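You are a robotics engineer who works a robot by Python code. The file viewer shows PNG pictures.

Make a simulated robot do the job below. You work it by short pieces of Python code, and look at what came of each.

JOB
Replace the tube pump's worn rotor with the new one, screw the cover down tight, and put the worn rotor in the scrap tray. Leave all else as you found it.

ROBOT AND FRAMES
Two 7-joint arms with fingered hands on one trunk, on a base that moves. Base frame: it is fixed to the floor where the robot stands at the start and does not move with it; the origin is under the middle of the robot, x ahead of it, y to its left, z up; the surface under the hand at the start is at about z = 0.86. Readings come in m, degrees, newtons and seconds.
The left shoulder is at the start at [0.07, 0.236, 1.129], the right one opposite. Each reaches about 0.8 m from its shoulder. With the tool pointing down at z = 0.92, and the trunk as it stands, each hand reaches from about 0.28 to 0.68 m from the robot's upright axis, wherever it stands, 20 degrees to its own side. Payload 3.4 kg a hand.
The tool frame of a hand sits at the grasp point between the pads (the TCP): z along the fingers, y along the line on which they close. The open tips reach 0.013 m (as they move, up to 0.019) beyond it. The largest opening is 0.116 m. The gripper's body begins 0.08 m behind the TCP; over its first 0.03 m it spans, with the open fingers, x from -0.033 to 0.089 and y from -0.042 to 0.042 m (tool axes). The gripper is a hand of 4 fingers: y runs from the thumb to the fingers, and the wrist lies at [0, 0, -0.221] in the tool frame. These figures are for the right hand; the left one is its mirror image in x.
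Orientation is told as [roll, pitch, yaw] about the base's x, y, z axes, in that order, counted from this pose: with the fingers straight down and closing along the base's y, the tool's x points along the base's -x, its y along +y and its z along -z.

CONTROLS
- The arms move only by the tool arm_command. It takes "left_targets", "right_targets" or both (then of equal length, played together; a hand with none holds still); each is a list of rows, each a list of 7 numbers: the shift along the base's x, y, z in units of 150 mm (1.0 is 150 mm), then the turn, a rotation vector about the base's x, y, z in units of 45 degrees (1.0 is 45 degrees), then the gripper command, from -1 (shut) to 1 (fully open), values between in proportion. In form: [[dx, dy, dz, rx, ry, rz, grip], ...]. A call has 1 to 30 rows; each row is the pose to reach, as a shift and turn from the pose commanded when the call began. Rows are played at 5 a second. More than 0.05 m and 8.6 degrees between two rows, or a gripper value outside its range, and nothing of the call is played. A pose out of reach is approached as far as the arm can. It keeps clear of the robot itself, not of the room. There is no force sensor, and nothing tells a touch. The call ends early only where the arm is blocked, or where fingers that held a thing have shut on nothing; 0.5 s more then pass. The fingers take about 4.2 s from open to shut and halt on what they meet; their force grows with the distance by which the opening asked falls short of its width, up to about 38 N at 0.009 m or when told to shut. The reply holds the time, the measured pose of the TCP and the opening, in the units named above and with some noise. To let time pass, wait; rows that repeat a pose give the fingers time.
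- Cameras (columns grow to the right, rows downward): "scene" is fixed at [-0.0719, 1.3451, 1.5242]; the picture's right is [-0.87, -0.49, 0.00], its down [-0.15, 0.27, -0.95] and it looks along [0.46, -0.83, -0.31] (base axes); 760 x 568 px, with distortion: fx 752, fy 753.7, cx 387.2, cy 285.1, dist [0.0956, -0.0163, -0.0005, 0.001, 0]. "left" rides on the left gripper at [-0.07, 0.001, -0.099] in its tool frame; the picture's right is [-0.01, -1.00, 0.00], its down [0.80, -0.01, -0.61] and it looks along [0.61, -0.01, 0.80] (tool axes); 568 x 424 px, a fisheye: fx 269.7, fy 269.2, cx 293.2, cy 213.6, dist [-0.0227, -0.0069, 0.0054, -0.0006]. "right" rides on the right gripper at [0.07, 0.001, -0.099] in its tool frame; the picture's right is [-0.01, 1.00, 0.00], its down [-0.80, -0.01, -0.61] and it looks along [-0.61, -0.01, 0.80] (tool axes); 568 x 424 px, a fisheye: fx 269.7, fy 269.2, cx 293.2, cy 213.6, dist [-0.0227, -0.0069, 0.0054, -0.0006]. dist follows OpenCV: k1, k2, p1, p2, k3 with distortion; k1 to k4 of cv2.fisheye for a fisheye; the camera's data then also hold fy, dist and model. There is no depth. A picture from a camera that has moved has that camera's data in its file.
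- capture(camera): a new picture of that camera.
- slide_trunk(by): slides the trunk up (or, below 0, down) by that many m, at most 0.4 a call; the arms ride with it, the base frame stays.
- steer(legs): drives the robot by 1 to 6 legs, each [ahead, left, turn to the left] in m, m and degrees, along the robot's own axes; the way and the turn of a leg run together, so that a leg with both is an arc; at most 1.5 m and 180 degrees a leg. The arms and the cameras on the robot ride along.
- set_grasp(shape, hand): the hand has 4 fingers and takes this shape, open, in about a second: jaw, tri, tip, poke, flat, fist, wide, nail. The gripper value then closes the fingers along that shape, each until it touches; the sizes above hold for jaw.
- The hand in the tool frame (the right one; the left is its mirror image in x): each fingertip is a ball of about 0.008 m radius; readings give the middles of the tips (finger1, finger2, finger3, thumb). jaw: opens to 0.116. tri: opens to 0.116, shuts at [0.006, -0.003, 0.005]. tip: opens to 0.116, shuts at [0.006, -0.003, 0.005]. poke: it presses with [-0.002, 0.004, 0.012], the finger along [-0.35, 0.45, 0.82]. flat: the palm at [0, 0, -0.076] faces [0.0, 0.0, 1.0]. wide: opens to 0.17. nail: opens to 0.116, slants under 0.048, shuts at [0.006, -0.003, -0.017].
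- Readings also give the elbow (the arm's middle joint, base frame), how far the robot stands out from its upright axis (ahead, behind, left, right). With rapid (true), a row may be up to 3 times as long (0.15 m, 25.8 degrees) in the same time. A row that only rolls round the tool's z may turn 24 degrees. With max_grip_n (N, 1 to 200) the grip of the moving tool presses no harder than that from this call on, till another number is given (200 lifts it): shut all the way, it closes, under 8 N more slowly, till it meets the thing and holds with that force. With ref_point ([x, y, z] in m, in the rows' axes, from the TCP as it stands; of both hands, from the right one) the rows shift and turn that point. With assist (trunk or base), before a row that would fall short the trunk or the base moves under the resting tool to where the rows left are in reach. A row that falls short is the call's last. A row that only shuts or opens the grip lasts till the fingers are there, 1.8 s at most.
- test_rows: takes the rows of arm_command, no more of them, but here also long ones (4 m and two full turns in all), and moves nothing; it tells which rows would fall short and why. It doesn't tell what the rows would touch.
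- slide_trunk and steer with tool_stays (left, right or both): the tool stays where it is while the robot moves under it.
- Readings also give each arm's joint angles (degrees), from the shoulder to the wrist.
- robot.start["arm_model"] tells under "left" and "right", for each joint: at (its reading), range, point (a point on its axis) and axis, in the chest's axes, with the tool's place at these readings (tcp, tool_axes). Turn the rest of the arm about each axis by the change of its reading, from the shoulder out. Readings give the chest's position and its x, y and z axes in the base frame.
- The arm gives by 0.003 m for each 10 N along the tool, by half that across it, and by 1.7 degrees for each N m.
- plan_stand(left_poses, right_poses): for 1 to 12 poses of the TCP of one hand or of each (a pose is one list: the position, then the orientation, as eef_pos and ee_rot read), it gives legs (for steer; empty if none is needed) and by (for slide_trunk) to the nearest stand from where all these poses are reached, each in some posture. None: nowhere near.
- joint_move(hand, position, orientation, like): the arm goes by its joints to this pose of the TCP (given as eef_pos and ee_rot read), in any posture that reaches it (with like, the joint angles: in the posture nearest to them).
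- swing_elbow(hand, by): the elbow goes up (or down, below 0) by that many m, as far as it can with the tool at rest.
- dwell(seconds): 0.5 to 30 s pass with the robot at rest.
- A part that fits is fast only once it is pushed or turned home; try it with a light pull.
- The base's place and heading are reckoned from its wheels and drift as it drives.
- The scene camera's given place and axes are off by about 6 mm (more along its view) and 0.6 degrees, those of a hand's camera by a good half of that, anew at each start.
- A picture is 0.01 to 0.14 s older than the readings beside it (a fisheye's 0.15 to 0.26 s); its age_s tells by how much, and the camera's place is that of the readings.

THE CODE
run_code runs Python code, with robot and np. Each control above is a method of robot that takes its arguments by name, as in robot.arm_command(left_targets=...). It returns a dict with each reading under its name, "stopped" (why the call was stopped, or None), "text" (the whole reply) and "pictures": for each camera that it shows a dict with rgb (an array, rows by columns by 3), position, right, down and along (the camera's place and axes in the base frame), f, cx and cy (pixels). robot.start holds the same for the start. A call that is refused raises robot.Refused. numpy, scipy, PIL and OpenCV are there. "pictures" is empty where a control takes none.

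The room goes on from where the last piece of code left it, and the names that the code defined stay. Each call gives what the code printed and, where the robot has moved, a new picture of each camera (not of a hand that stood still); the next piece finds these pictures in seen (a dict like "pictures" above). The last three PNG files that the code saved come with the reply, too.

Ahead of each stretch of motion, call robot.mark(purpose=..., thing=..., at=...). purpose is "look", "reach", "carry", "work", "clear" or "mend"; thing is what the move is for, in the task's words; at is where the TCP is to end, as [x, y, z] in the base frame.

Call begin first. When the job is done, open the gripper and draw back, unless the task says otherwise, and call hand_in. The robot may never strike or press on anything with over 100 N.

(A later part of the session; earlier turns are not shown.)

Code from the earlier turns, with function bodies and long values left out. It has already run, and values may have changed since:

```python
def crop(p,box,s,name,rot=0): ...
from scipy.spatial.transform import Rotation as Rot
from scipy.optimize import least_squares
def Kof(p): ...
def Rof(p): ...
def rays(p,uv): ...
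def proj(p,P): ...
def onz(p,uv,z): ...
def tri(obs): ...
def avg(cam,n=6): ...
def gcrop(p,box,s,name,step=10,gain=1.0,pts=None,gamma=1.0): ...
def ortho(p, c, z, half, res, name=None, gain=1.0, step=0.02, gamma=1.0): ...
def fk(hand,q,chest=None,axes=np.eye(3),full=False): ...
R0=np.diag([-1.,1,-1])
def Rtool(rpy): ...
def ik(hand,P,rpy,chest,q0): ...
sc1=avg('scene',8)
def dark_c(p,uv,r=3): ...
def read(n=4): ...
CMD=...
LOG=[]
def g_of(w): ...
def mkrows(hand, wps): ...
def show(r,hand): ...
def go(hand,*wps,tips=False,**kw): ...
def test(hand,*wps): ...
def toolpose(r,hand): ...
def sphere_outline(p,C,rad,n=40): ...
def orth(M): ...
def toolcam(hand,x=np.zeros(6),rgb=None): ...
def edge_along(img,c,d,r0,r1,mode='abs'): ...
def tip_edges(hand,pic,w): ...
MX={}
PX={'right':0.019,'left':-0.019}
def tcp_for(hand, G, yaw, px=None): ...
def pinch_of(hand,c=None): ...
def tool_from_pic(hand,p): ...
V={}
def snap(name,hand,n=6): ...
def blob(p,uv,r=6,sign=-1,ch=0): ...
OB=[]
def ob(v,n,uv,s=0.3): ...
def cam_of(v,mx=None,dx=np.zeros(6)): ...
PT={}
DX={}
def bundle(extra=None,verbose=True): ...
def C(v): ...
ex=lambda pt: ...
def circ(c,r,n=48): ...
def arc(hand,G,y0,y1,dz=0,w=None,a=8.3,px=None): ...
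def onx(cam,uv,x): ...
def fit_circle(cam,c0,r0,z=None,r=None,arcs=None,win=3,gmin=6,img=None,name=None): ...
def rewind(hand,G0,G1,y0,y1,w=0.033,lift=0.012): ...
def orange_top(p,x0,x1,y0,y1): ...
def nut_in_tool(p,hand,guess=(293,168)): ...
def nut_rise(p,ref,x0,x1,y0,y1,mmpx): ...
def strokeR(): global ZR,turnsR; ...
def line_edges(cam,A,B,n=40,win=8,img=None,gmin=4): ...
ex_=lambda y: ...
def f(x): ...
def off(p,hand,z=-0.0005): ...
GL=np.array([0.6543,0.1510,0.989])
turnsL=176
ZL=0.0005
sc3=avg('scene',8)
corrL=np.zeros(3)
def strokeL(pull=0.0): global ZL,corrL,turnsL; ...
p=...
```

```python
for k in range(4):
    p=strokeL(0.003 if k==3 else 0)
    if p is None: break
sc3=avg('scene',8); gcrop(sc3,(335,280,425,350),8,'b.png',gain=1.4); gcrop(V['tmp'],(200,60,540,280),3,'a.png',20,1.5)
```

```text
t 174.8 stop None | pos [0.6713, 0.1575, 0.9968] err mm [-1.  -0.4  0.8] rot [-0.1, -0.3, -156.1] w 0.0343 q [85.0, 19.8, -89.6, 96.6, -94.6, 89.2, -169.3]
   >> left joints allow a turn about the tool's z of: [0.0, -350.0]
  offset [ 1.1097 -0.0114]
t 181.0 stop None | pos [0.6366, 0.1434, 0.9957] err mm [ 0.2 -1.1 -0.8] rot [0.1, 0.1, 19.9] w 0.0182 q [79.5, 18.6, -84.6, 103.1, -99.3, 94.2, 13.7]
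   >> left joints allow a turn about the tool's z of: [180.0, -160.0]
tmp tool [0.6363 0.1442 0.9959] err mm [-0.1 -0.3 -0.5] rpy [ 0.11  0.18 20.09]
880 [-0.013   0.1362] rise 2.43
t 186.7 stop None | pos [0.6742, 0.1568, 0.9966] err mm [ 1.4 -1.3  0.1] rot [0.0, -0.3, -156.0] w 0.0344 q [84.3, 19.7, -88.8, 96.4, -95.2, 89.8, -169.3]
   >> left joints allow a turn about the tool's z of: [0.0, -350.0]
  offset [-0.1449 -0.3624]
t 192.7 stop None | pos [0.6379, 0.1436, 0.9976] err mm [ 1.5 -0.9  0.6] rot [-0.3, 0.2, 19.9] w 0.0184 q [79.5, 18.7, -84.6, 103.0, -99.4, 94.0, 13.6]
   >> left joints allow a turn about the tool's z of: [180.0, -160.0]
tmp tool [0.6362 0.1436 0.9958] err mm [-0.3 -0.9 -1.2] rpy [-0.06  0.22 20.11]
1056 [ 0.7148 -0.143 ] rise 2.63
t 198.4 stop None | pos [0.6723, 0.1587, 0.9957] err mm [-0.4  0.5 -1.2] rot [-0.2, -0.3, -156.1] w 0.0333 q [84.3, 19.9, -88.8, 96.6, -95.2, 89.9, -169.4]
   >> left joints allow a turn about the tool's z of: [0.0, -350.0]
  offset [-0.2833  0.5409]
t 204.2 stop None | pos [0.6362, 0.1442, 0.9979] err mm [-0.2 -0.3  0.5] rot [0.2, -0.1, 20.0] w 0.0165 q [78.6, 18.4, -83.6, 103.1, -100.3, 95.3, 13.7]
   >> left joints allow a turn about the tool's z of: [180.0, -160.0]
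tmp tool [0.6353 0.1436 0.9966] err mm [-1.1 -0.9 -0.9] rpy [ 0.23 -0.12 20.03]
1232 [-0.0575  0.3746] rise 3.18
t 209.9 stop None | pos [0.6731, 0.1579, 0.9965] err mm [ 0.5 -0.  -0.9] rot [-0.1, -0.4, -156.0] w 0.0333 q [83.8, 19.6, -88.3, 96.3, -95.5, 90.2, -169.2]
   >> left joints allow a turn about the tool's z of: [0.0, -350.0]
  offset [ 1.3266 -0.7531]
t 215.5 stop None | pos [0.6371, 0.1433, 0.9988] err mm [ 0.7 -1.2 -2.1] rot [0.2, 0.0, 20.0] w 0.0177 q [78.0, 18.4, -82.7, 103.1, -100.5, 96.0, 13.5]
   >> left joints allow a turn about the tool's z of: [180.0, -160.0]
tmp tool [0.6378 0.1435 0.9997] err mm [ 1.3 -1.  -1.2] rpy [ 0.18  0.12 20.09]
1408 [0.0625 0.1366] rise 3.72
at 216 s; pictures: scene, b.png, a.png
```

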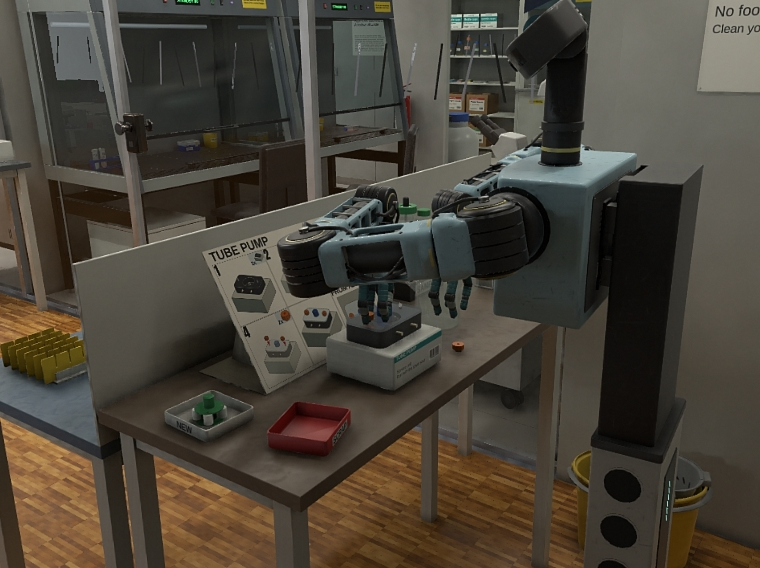

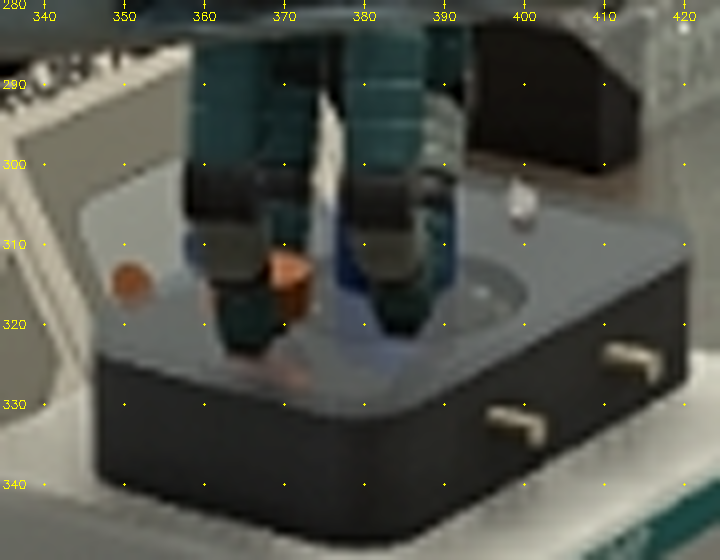

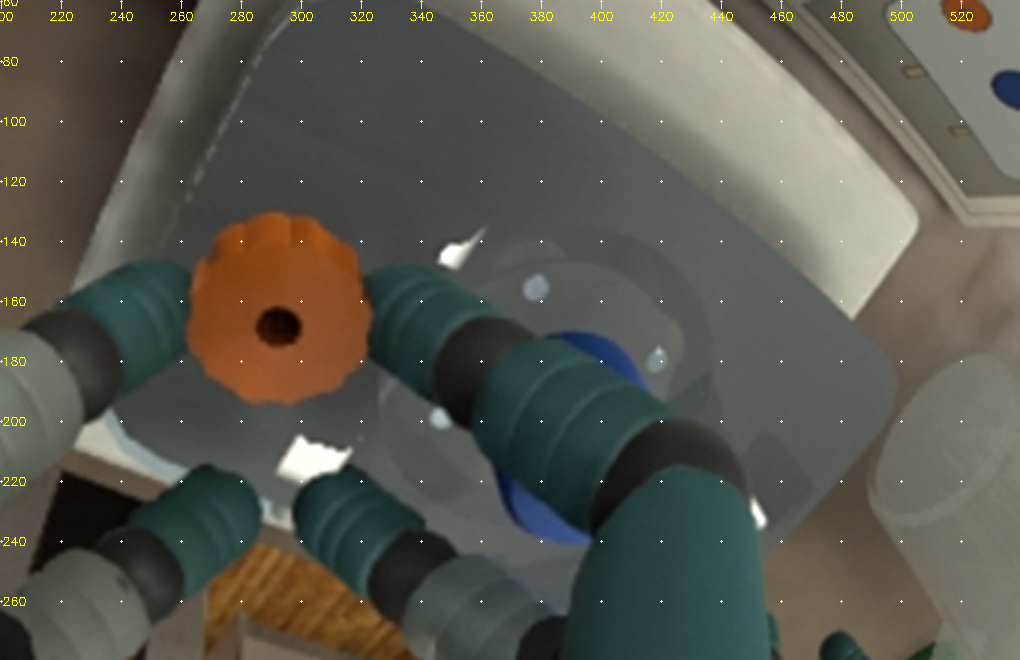

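```python
p=strokeL(0.003); print(LOG[-1][2]['left_elbow'])
sc3=avg('scene',8); gcrop(sc3,(335,280,425,350),8,'b.png',gain=1.4); gcrop(V['tmp'],(200,60,540,280),3,'a.png',20,1.5)
```

```text
t 221.2 stop None | pos [0.6724, 0.1564, 0.9994] err mm [-0.7 -2.1  1.5] rot [-0.3, -0.2, -156.0] w 0.0322 q [83.7, 19.6, -87.6, 96.6, -95.8, 90.9, -169.1]
   >> left joints allow a turn about the tool's z of: [0.0, -350.0]
  offset [ 0.5763 -0.0996]
t 227.6 stop None | pos [0.6358, 0.1445, 1.0024] err mm [-0.6 -0.   1. ] rot [0.1, 0.1, 20.1] w 0.0173 q [77.5, 18.5, -81.8, 103.3, -100.7, 96.7, 13.5]
   >> left joints allow a turn about the tool's z of: [180.0, -160.0]
tmp tool [0.6359 0.1448 1.0034] err mm [-0.5  0.3  2. ] rpy [ 0.08  0.11 20.17]
1584 [ 0.4491 -0.4257] rise 6.47
[0.5697, 0.4415, 1.1945]
at 228 s; pictures: scene, left, b.png, a.png
```

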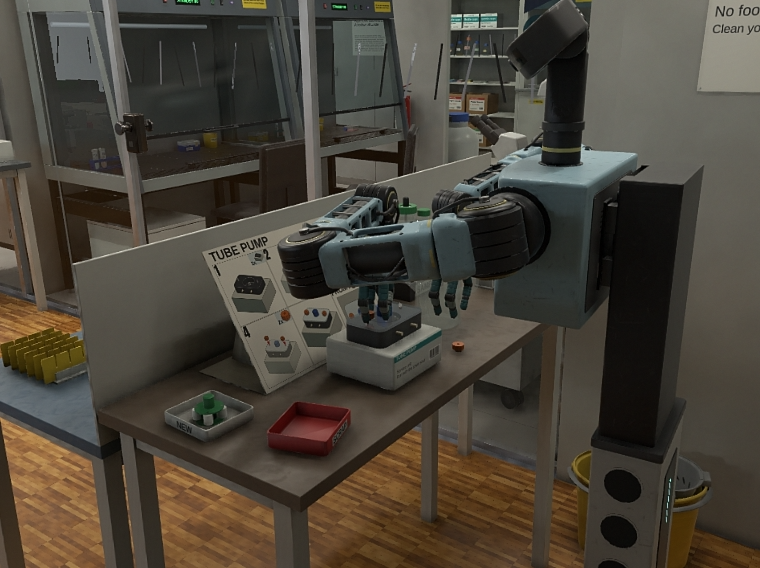

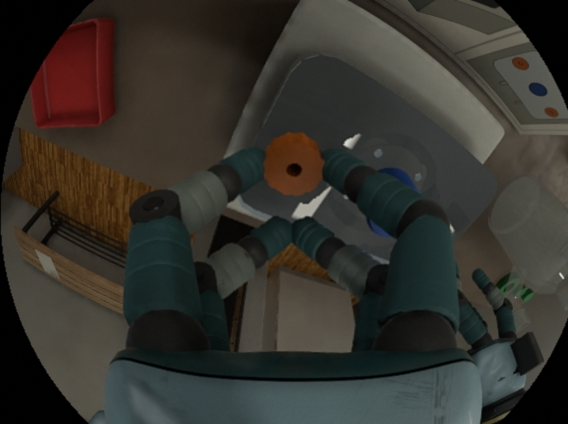

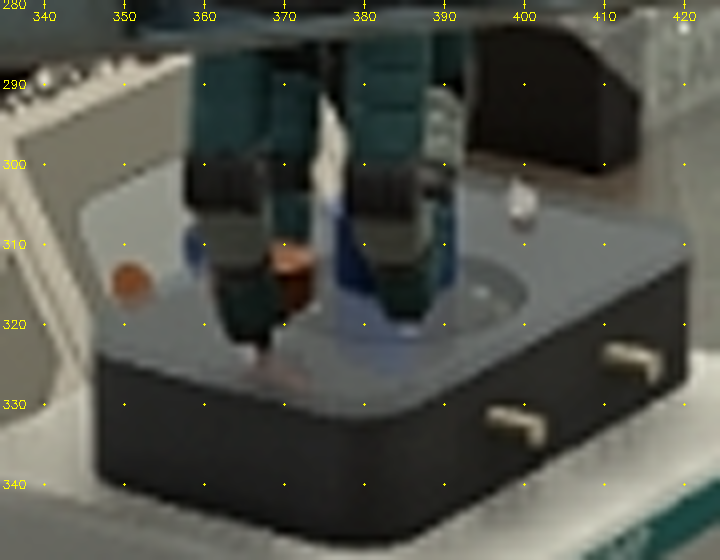

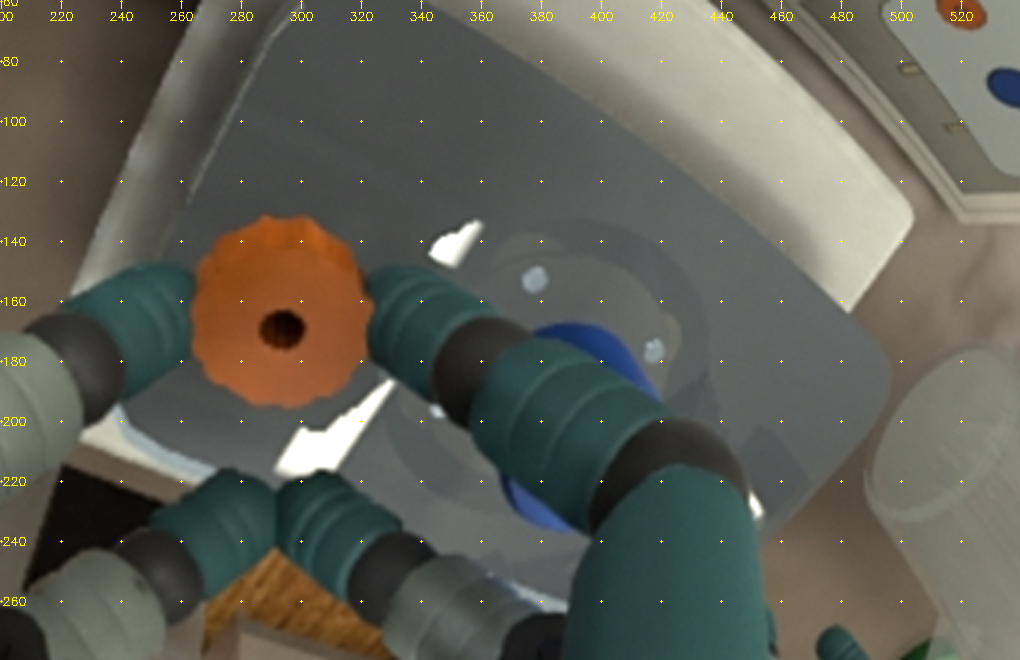

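```python
V['l7']=V['tmp']; bundle(ex,False)
c=C('l1')
print('pump top corners',onz(c,[(412,196.5),(443.5,108),(513,133.5),(481,206.5)],0.935))
print('tray rim',onz(c,[(257,127),(327,116),(334,174),(270,184)],0.888))
print(tri([(C('l1'),(327,116)),(C('l3'),(284,176))]),tri([(C('l1'),(257,127)),(C('l3'),(299,239))]))
PARKL=np.array([0.63,0.275])
wp=[dict(d=[0,0,0.004]),dict(d=[0,0,0.008]),dict(d=[0,0.003,0.012]),dict(p=tcp_for('left',[0.642,0.235,1.012],10),yaw=10),dict(p=tcp_for('left',[0.632,0.272,0.975],3),yaw=3),dict(p=tcp_for('left',[*PARKL,0.885],0),yaw=0),dict(d=[0,0,-0.012]),dict(d=[0,0,-0.006])]
test('left',*wp)
```

```text
pump top corners [[ 0.5736  0.1887  0.935 ]
 [ 0.7407  0.1701  0.935 ]
 [ 0.7243 -0.0052  0.935 ]
 [ 0.5556  0.0108  0.935 ]]
tray rim [[0.6741 0.4597 0.888 ]
 [0.6942 0.3471 0.888 ]
 [0.5868 0.3272 0.888 ]
 [0.5643 0.4418 0.888 ]]
(array([0.6919, 0.3466, 0.8826]), [0.0008, 0.0008]) (array([0.6701, 0.4612, 0.8834]), [0.0024, 0.0024])
14 every row is in reach
left fingertips at the last pose, as now bent (base frame): [[0.63, 0.292, 0.869], [0.592, 0.281, 0.871], [0.592, 0.267, 0.87], [0.629, 0.256, 0.868]]
at 228 s; pictures: scene
```

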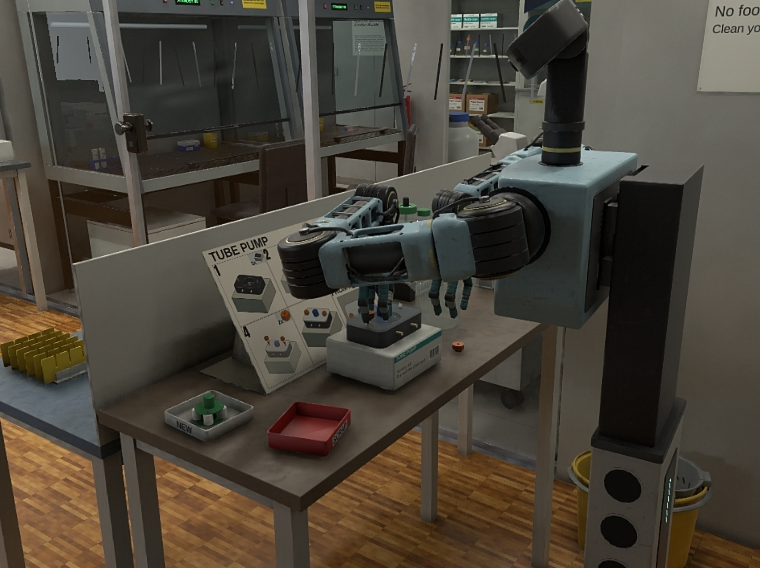

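```python
PARKL=np.array([0.635,0.266])
robot.mark(purpose="carry",thing="left thumb nut, to the table",at=list(map(float,tcp_for('left',[*PARKL,0.868],0))))
wp=[dict(d=[0,0,0.004]),dict(d=[0,0,0.008]),dict(d=[0,0.003,0.012]),dict(p=tcp_for('left',[0.644,0.23,1.012],10),yaw=10),dict(p=tcp_for('left',[0.636,0.264,0.975],3),yaw=3),dict(p=tcp_for('left',[*PARKL,0.885],0),yaw=0),dict(d=[0,0,-0.011]),dict(d=[0,0,-0.004]),dict(d=[0,0,-0.003])]
r=go('left',*wp,tips=True); p=snap('l8','left'); print(off(p,'left'))
gcrop(p,(200,90,400,250),4,'a.png',20,1.5)
sc3=avg('scene',8); gcrop(sc3,(300,360,380,420),10,'b.png',gain=1.6)
```

```text
t 231.3 stop None | pos [0.6154, 0.2651, 0.8735] err mm [-0.6 -0.9  1.5] rot [-0.2, -0.3, 0.1] w 0.0171 q [63.7, 42.8, -90.2, 114.8, -115.6, 81.6, -16.0]
   >> left joints allow a turn about the tool's z of: [160.0, -220.0]
   tips [[-0.0195, 0.018, 0.0043], [0.0193, 0.0079, 0.0012], [0.0187, -0.0073, 0.0016], [-0.0181, -0.0185, 0.005]]
l8 tool [0.6156 0.2653 0.8732] err mm [-0.4 -0.7  1.2] rpy [-0.18 -0.19  0.09]
(array([291.7604, 170.2098]), array([1.0771, 0.5191]))
at 231 s; pictures: scene, left, a.png, b.png
```

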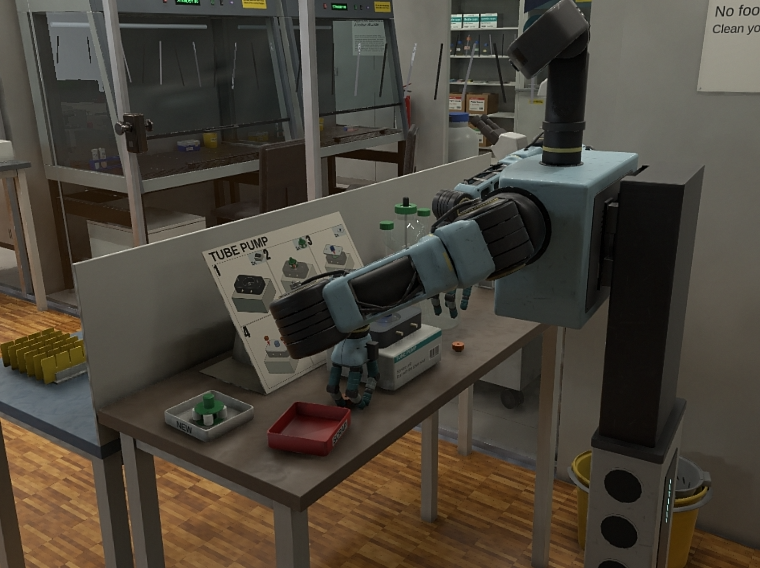

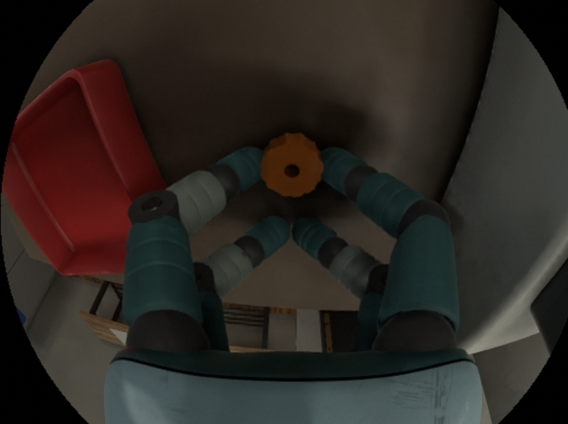

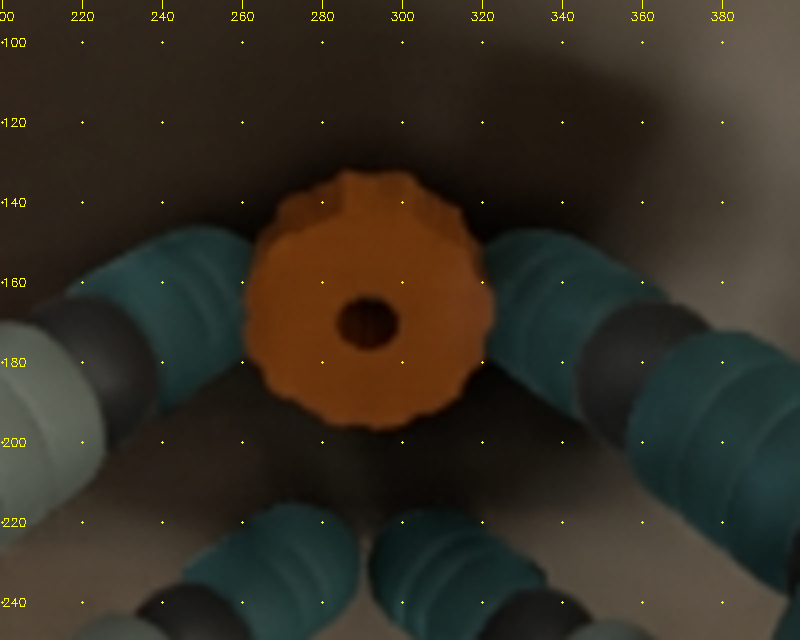

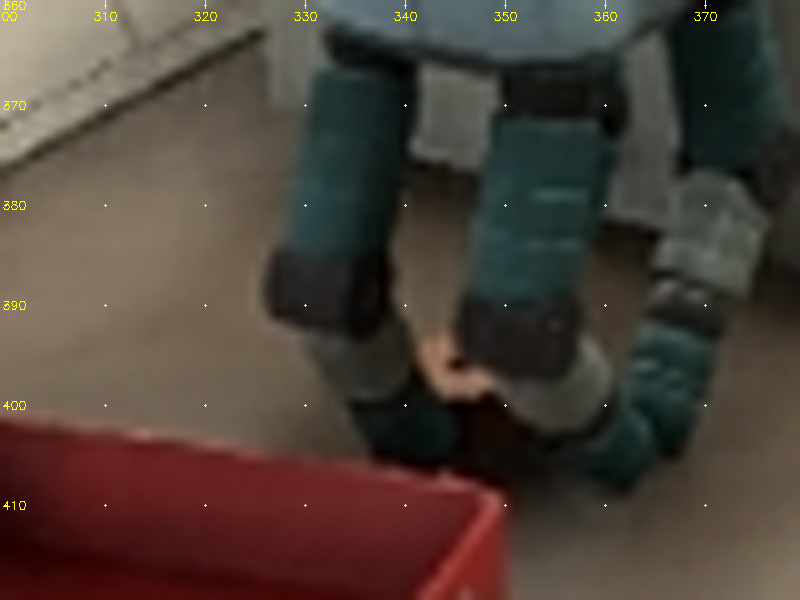

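```python
print('flask neck',tri([(C('r1'),(233,194)),(C('r2'),(355,286))]),tri([(C('r1'),(227,117)),(C('r2'),(280,280))]))
M=(PT['NL']+PT['NR'])/2; dv=PT['NL']-PT['NR']; PY=np.degrees(np.arctan2(dv[1],dv[0]))-90; print(M,PY,np.linalg.norm(dv))
robot.mark(purpose="clear",thing="left thumb nut",at=[0.62,0.28,1.04])
r=go('left',dict(w=0.036),dict(d=[0,0,0.008]),dict(d=[0,0,0.02]),dict(p=[0.62,0.28,1.04])); p=snap('l9','left')
robot.mark(purpose="reach",thing="cover's blue knob",at=[float(M[0]),float(M[1]),0.996])
wp=[dict(p=[0.585,-0.05,1.03],yaw=24),dict(p=[0.63,0.05,1.045],yaw=60),dict(p=[M[0],M[1],1.03],yaw=84,w=0.034)]
test('right',*wp)
r=go('right',*wp); p=snap('r15','right')
gcrop(p,(150,0,450,330),3,'a.png',20,1.6)
gcrop(V['l9'],(0,0,568,424),2,'b.png',50,1.6)
```

```text
flask neck (array([ 0.6617, -0.1875,  1.0311]), [0.0011, 0.0011]) (array([ 0.5739, -0.1885,  1.0085]), [0.0003, 0.0003])
[0.6488 0.0929 0.9953] -5.700834734517883 0.11626118336820948
t 234.3 stop None | pos [0.6174, 0.2797, 1.0382] err mm [-2.6 -0.3 -1.8] rot [-0.2, -0.2, 0.1] w 0.0364 q [78.2, 47.1, -75.4, 123.8, -93.7, 99.0, -14.5]
   >> left joints allow a turn about the tool's z of: [150.0, -190.0]
l9 tool [0.6183 0.2796 1.0376] err mm [-1.7 -0.4 -2.4] rpy [-0.22 -0.13  0.08]
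11 every row is in reach
right fingertips at the last pose, as now bent (base frame): [[0.619, 0.077, 1.026], [0.623, 0.115, 1.027], [0.675, 0.11, 1.027], [0.671, 0.073, 1.027]]
t 237.2 stop None | pos [0.6468, 0.0961, 1.0311] err mm [-2.   3.2  1.1] rot [0.1, -0.3, 83.8] w 0.034 q [103.9, 28.0, -103.5, 108.7, 99.4, -79.4, -95.4]
   >> right joints allow a turn about the tool's z of: [290.0, -70.0]
r15 tool [0.6482 0.0968 1.0306] err mm [-0.6  3.9  0.6] rpy [-0.06 -0.33 83.83]
at 237 s; pictures: scene, right, left, a.png, b.png
```

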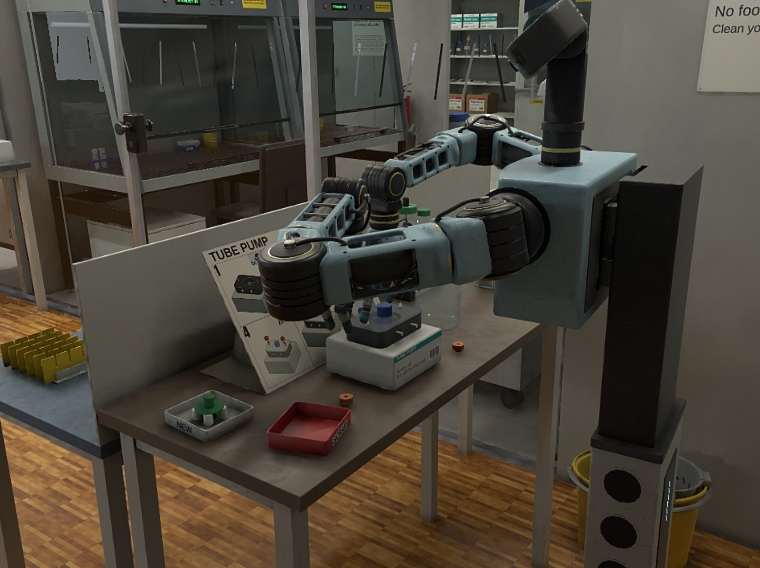

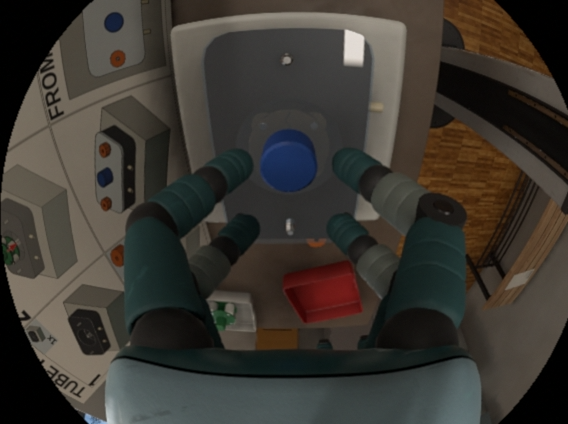

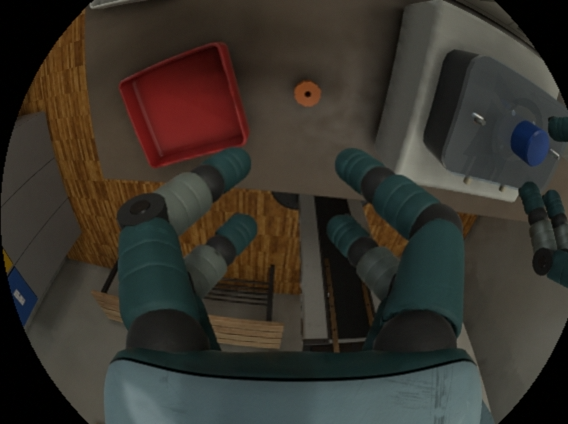

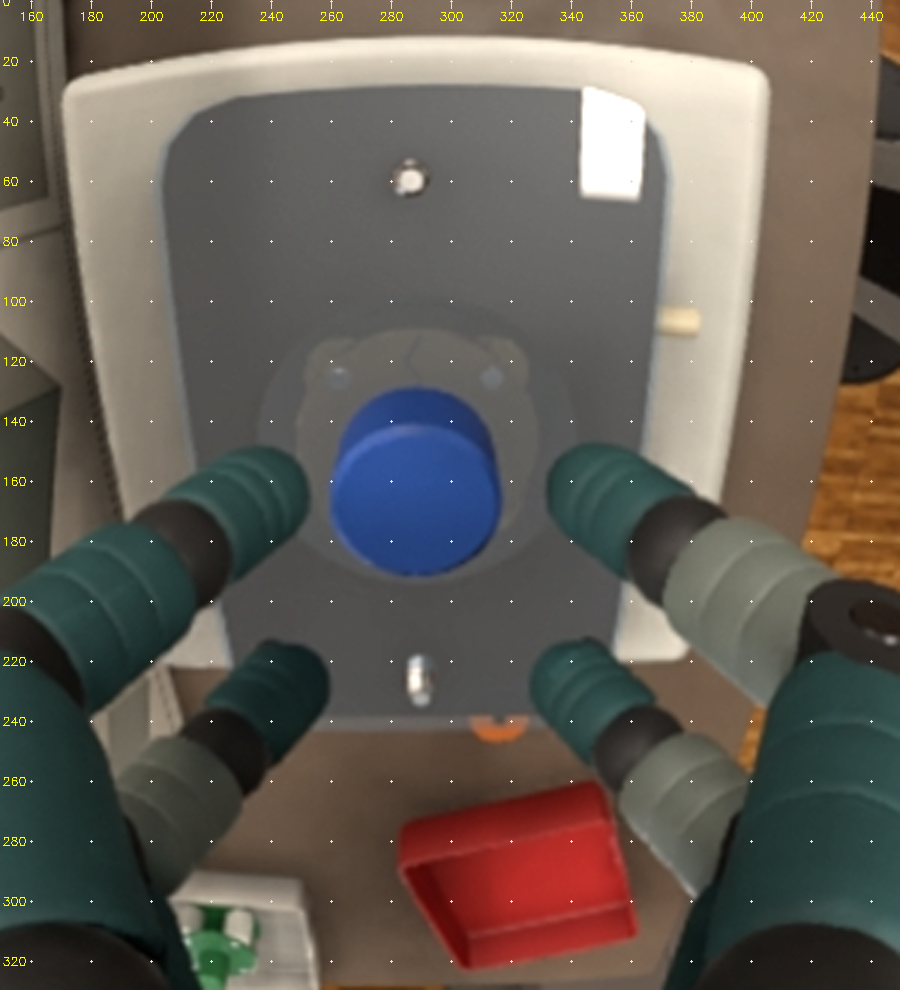

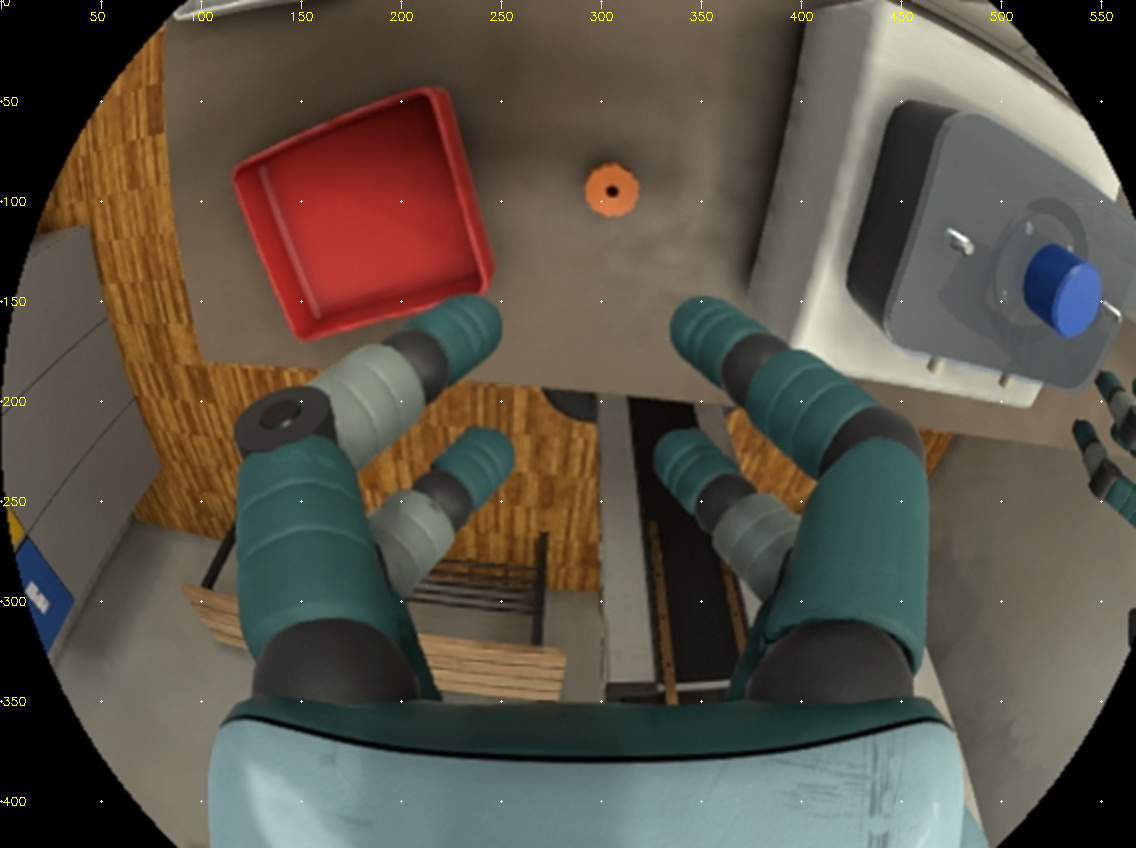

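```python
p=V['r15']
gcrop(p,(270,44,304,76),20,'a.png',5,1.2); gcrop(p,(274,210,306,242),20,'b.png',5,1.2); gcrop(V['l9'],(465,105,565,175),12,'c.png',10,1.4)
ob('r15','pB',blob(p,(262.5,125.7),7,1,None),.4);ob('r15','pC',blob(p,(313.5,125.3),7,1,None));ob('r15','sR',(286.4,59.6),.4);ob('r15','sL',(289.8,231.8),.6);ob('l9','sL',(483.7,123.2),.5);ob('l9','sR',(559.2,158.5),.7)
def ex(pt):
    e=[pt['NL'][2]-pt['NR'][2],pt['pA'][2]-pt['pB'][2],pt['pC'][2]-pt['pB'][2],pt['pD'][2]-pt['pB'][2],*(pt['sR']-pt['NR'])[:2],*(pt['sL']-pt['NL'])[:2],pt['sL'][2]-pt['sR'][2]]
    return np.array(e)/0.0002
bundle(ex); c=C('r15'); M=(PT['NL']+PT['NR'])/2
k=fit_circle(c,[*M[:2],0.999],0.016,r=0.016,arcs=[(20,150)]); print(k[:3]); k2=fit_circle(c,[*M[:2],0.98],0.016,r=0.016,arcs=[(200,330)]); print(k2[:3])
print('knob in tool',c['T'].T@(np.r_[M[:2],0.991]-c['P']),c['P'])
```

```text
cost 202.72657103835243 pix 4.512044681268073
right [ 1.44 -0.85 -1.43] [-0.24  0.03 -0.17] sd [0.4  0.34 0.42]
left [-0.94 -0.63 -0.61] [-0.14 -0.01 -0.17] sd [0.43 0.39 0.37]
l1 [-0.29 -0.43  0.52] [-0.12  0.06 -0.02]
l3 [-0.43 -0.76  0.11] [-0.05  0.03 -0.01]
l4 [1.24 0.36 1.41] [-0.14 -0.01  0.33]
l5 [ 1.48 -0.5   1.91] [-0.05  0.03  0.  ]
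l6 [-0.22  0.57 -1.26] [-0.06  0.05 -0.26]
l9 [ 0.22  0.58 -0.8 ] [0.1  0.01 0.03]
r1 [-0.04  0.01 -0.01] [-0.    0.    0.01]
r15 [-1.29 -0.33  0.42] [-0.   -0.01  0.07]
r2 [-0.03 -0.06  0.1 ] [0.   0.02 0.02]
r3 [ 0.79 -0.74 -0.48] [-0.05 -0.04 -0.03]
r4 [ 0.02  0.44 -0.46] [ 0.08 -0.01  0.27]
r5 [-0.03  0.95  0.1 ] [-0.01 -0.01 -0.02]
r6 [-0.22 -0.56 -1.05] [-0.04  0.01  0.04]
r7 [-1.26  0.76  0.03] [ 0.02 -0.02 -0.08]
r8 [ 0.06 -0.28 -0.54] [ 0.06  0.01 -0.25]
NL [0.6548 0.1506 0.9954] [0.2 0.3 0.5]
NR [0.6431 0.0351 0.9955] [0.2 0.2 0.5]
pA [0.6662 0.1069 0.9721] [0.2 0.3 0.5]
pB [0.6631 0.0757 0.9721] [0.2 0.2 0.5]
pC [0.6319 0.0792 0.9722] [0.2 0.2 0.5]
pD [0.6351 0.1103 0.9722] [0.3 0.3 0.5]
sL [0.6549 0.1506 0.9869] [0.3 0.3 0.6]
sR [0.6429 0.0354 0.9868] [0.3 0.3 0.6]
(array([0.649 , 0.0987, 0.991 ]), 0.016, 0.07)
(array([0.6491, 0.094 , 0.9785]), 0.016, 0.05)
knob in tool [ 0.0036 -0.0024  0.04  ] [0.6469 0.0965 1.031 ]
at 237 s; pictures: a.png, b.png, c.png
```

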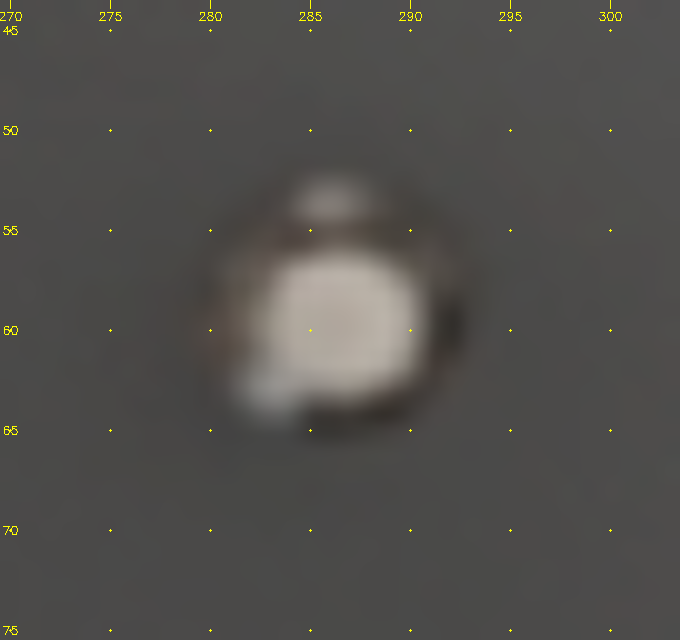

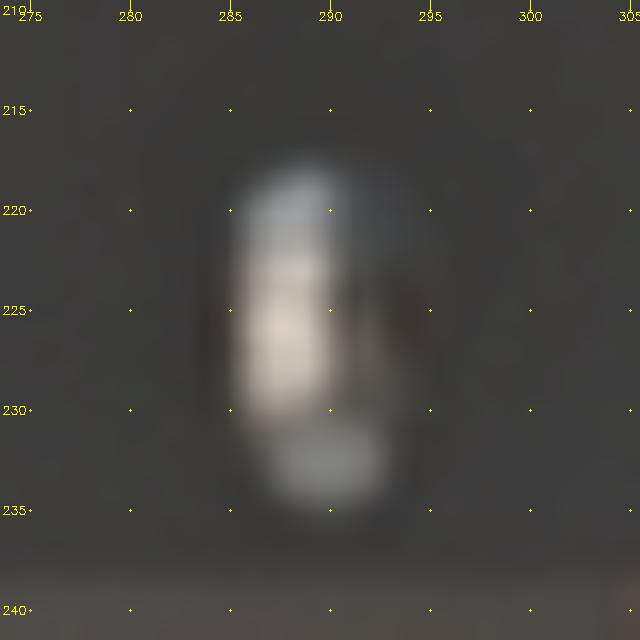

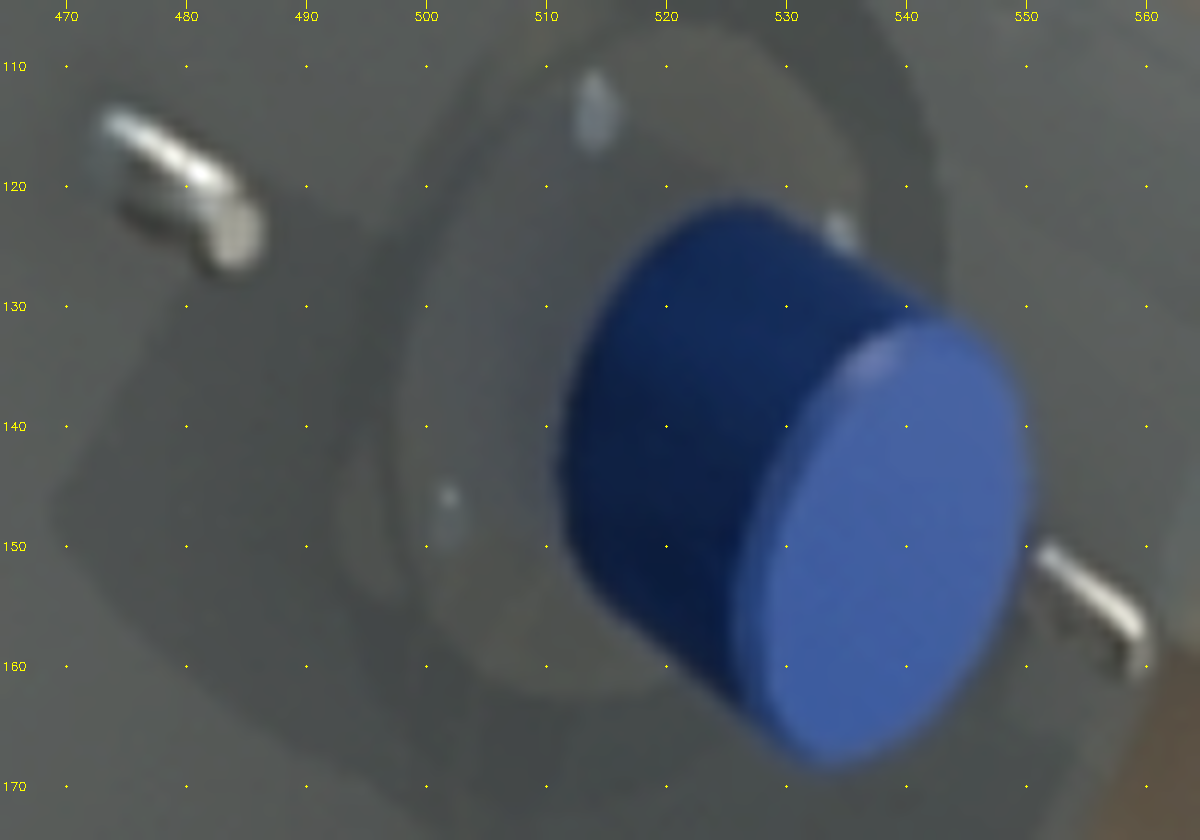

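```python
def setob(v,n,uv,s=0.3):
    OB[:]=[o for o in OB if not(o[0]==v and o[1]==n)]; ob(v,n,uv,s)
setob('r15','sL',(289.9,232.6),.4);setob('l9','sL',(484,124),.4);setob('l9','sR',(559.7,158.5),1.0);setob('r15','sR',(286.8,59.7))
bundle(ex,False)
for o in OB:
    if o[1] in PT:
        e=proj(C(o[0]),PT[o[1]])[0]-o[2]
        if np.abs(e).max()>0.6: print(o[0],o[1],e)
print(PT)
c=C('r15'); M=(PT['NL']+PT['NR'])/2; d=np.r_[M[:2],0.9955]-c['P']; print(d)
r=go('right',dict(d=[d[0]*0.8,d[1]*0.8,d[2]*0.55],yaw=84.3),dict(d=[0,0,d[2]*0.45])); p=snap('r16','right')
cc=cam_of('r16'); gcrop(p,(190,30,400,300),4,'a.png',20,1.6,pts=proj(cc,[PT[n] for n in ('pB','pC','sR','sL')]))
```

```text
r7 pB [-0.3296  0.8404]
r7 NR [-0.9228  0.0803]
r8 NR [ 0.4297 -1.7632]
l6 pB [-0.547   0.8934]
l6 pD [-0.2968 -0.7253]
l6 NL [ 0.5086 -1.4322]
r15 pB [-0.0768  1.9104]
l9 sR [-0.9943  0.2555]
{'NL': array([0.6548, 0.1506, 0.9954]), 'NR': array([0.6431, 0.0351, 0.9955]), 'pA': array([0.6661, 0.1068, 0.9721]), 'pB': array([0.6631, 0.0757, 0.9722]), 'pC': array([0.6319, 0.0791, 0.9723]), 'sR': array([0.6429, 0.0356, 0.9874]), 'pD': array([0.6351, 0.1102, 0.9723]), 'sL': array([0.6548, 0.1506, 0.9876])}
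[ 0.0021 -0.0036 -0.0354]
t 238.2 stop None | pos [0.6472, 0.0931, 0.9956] err mm [-3.2  3.   1. ] rot [0.1, -0.1, 84.3] w 0.034 q [100.3, 27.8, -105.8, 108.3, 95.3, -76.6, -95.9]
   >> right joints allow a turn about the tool's z of: [270.0, -70.0]
r16 tool [0.6508 0.0915 0.997 ] err mm [0.4 1.4 2.4] rpy [ 0.18 -0.18 84.44]
at 238 s; pictures: scene, right, a.png
```

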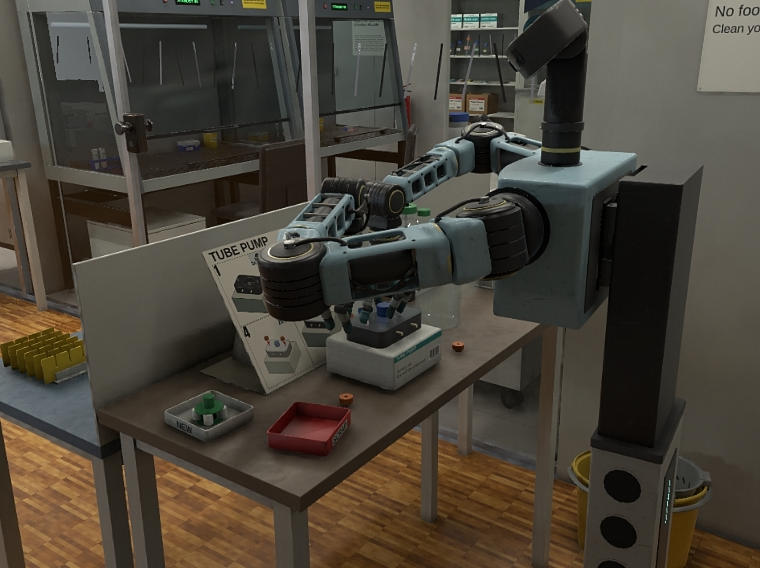

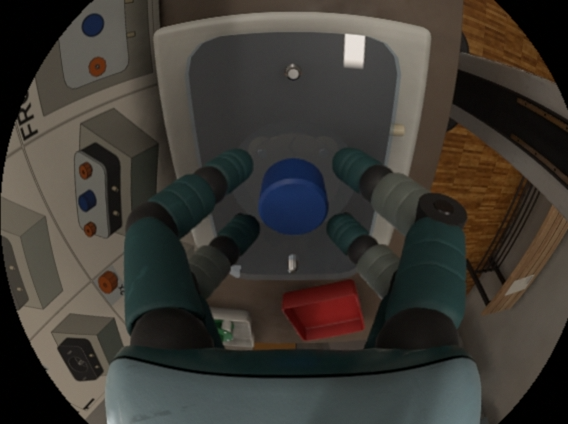

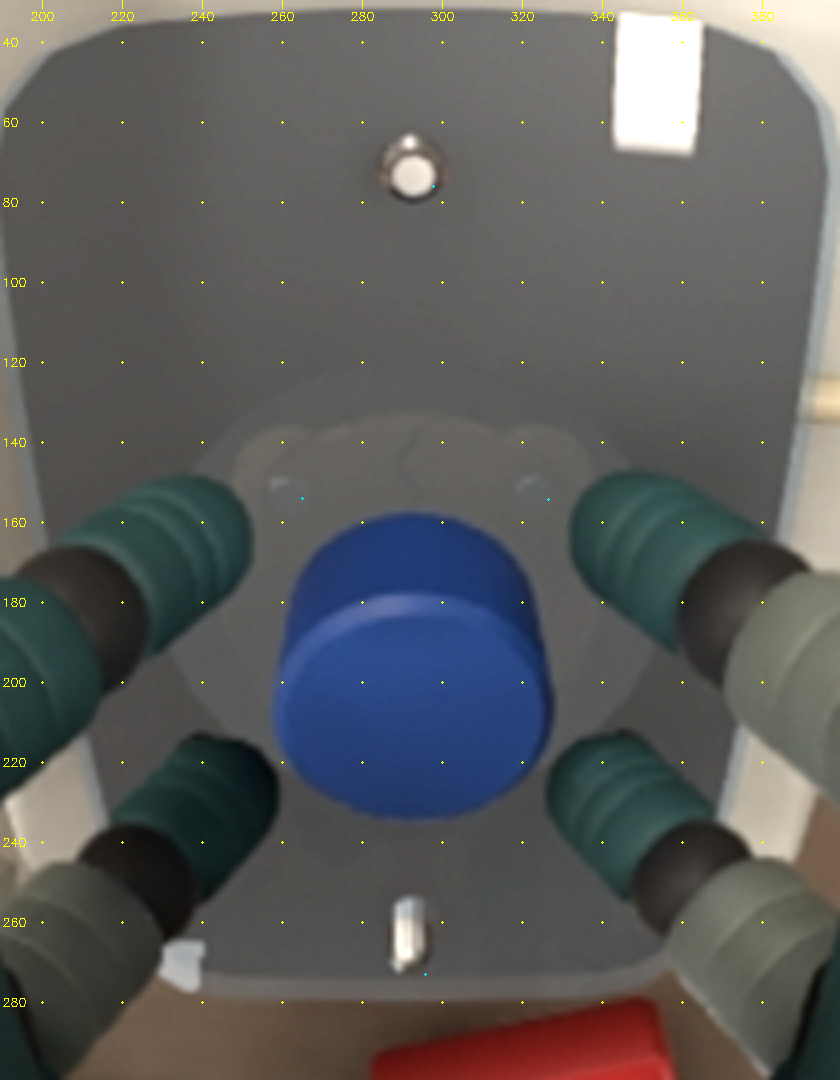

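```python
OB[:]=[o for o in OB if (o[0],o[1]) not in (('r15','pB'),('r8','NR'),('l6','NL'))]; bundle(ex,False); M=(PT['NL']+PT['NR'])/2
def locate(v,obs,srot=0.12):
    P3=np.array([PT[o[0]] if isinstance(o[0],str) else o[0] for o in obs]); U=np.array([o[1] for o in obs],float)
    def f(x): return np.r_[((proj(cam_of(v,None,x),P3)-U)/0.35).ravel(),x[:3]/0.0012,x[3:]/np.radians(srot)]
    s=least_squares(f,np.zeros(6),x_scale=1e-3); DX[v]=s.x; c=C(v)
    print(v,'true tool',c['P'],'-cmd mm',((c['P']-V[v]['cmd']['p'])*1000).round(1),'rpy',Rot.from_matrix(c['T']@R0.T).as_euler('xyz',degrees=True).round(2),'res',(s.fun[:-6]*0.35).round(1)); return c
c=locate('r16',[('sR',(292.8,73.3)),('sL',(291.7,269.5)),('pB',(261.3,152)),('pC',(322.7,151.5))]); e=M[:2]-c['P'][:2]; print(e*1000)
if np.abs(e).max()<0.0016:
    r=go('right',dict(w=0.0,n=2),tips=True,max_grip_n=20); p=snap('r17','right'); gcrop(p,(190,30,400,300),4,'a.png',20,1.6)
```

```text
r16 true tool [0.6488 0.0923 0.9989] -cmd mm [-1.6  2.3  4.2] rpy [ 0.16 -0.22 84.56] res [ 0.   0.   0.6  0.3 -0.1 -0.1 -0.3 -0. ]
[0.168 0.517]
t 240.1 stop None | pos [0.6474, 0.093, 0.9952] err mm [-3.   2.9  0.6] rot [0.1, -0.2, 84.3] w 0.0058 q [100.2, 27.9, -105.8, 108.3, 95.2, -76.5, -96.0]
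   >> right joints allow a turn about the tool's z of: [270.0, -70.0]
   tips [[0.0196, 0.007, 0.0017], [-0.019, 0.0125, 0.004], [-0.0193, -0.0107, 0.0045], [0.0198, -0.003, 0.0014]]
r17 tool [0.6511 0.0923 0.9966] err mm [0.7 2.2 2. ] rpy [ 0.12 -0.36 84.4 ]
at 240 s; pictures: scene, right, a.png
```

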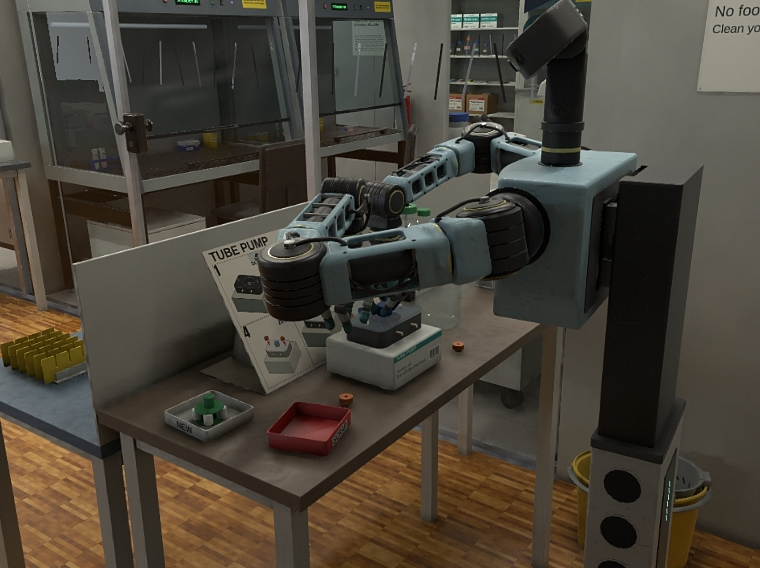

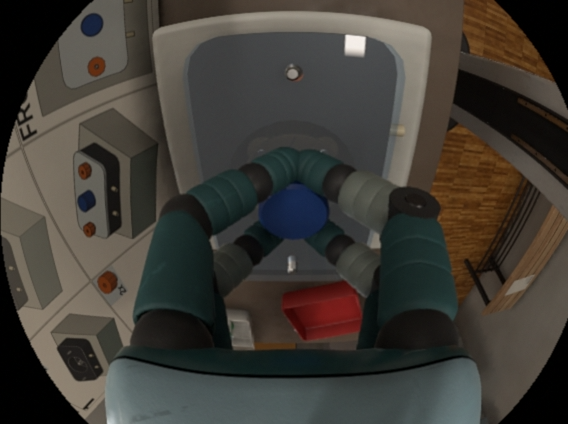

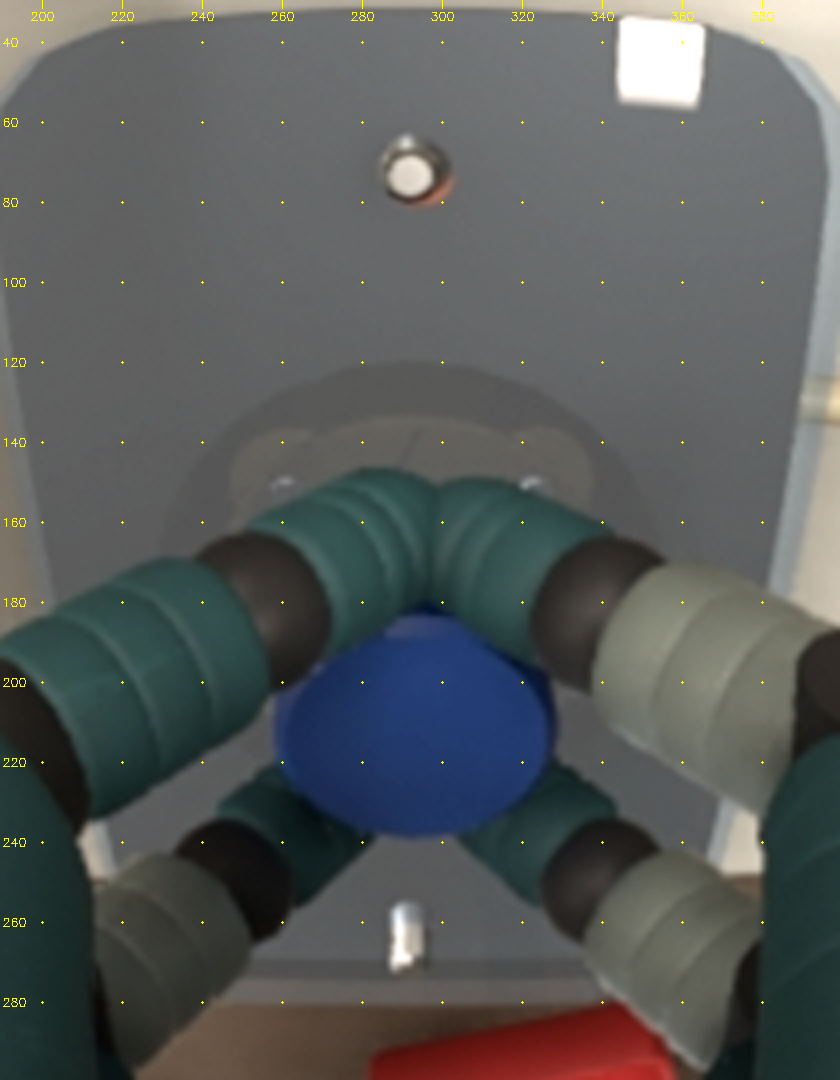

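```python
COV0={k:np.copy(v) for k,v in CMD['right'].items()}
robot.mark(purpose="carry",thing="cover, off the pump",at=[0.61,-0.13,1.11])
r=go('right',dict(d=[0,0,0.004]),dict(d=[0,0,0.005]),dict(d=[0,0,0.007]),dict(d=[0,0,0.010]),dict(d=[0,0,0.012]),tips=True); p=snap('r18','right'); gcrop(p,(170,20,420,310),4,'a.png',20,1.6)
p=snap('l10','left'); gcrop(p,(400,30,568,230),5,'b.png',20,1.6)
```

```text
t 241.7 stop None | pos [0.6488, 0.0916, 1.0325] err mm [-1.6  1.5 -0.1] rot [0.1, -0.2, 84.3] w 0.004 q [103.7, 28.7, -103.1, 108.9, 99.4, -80.0, -96.5]
   >> right joints allow a turn about the tool's z of: [290.0, -70.0]
   tips [[0.0196, 0.007, 0.0017], [-0.0183, 0.008, 0.0032], [-0.0196, -0.0088, 0.0031], [0.0216, -0.0009, 0.0012]]
r18 tool [0.648  0.0912 1.0337] err mm [-2.4  1.2  1.1] rpy [ 0.1  -0.27 84.41]
l10 tool [0.6179 0.2807 1.0371] err mm [-2.1  0.7 -2.9] rpy [-0.14 -0.    0.09]
at 242 s; pictures: scene, right, a.png, b.png
```

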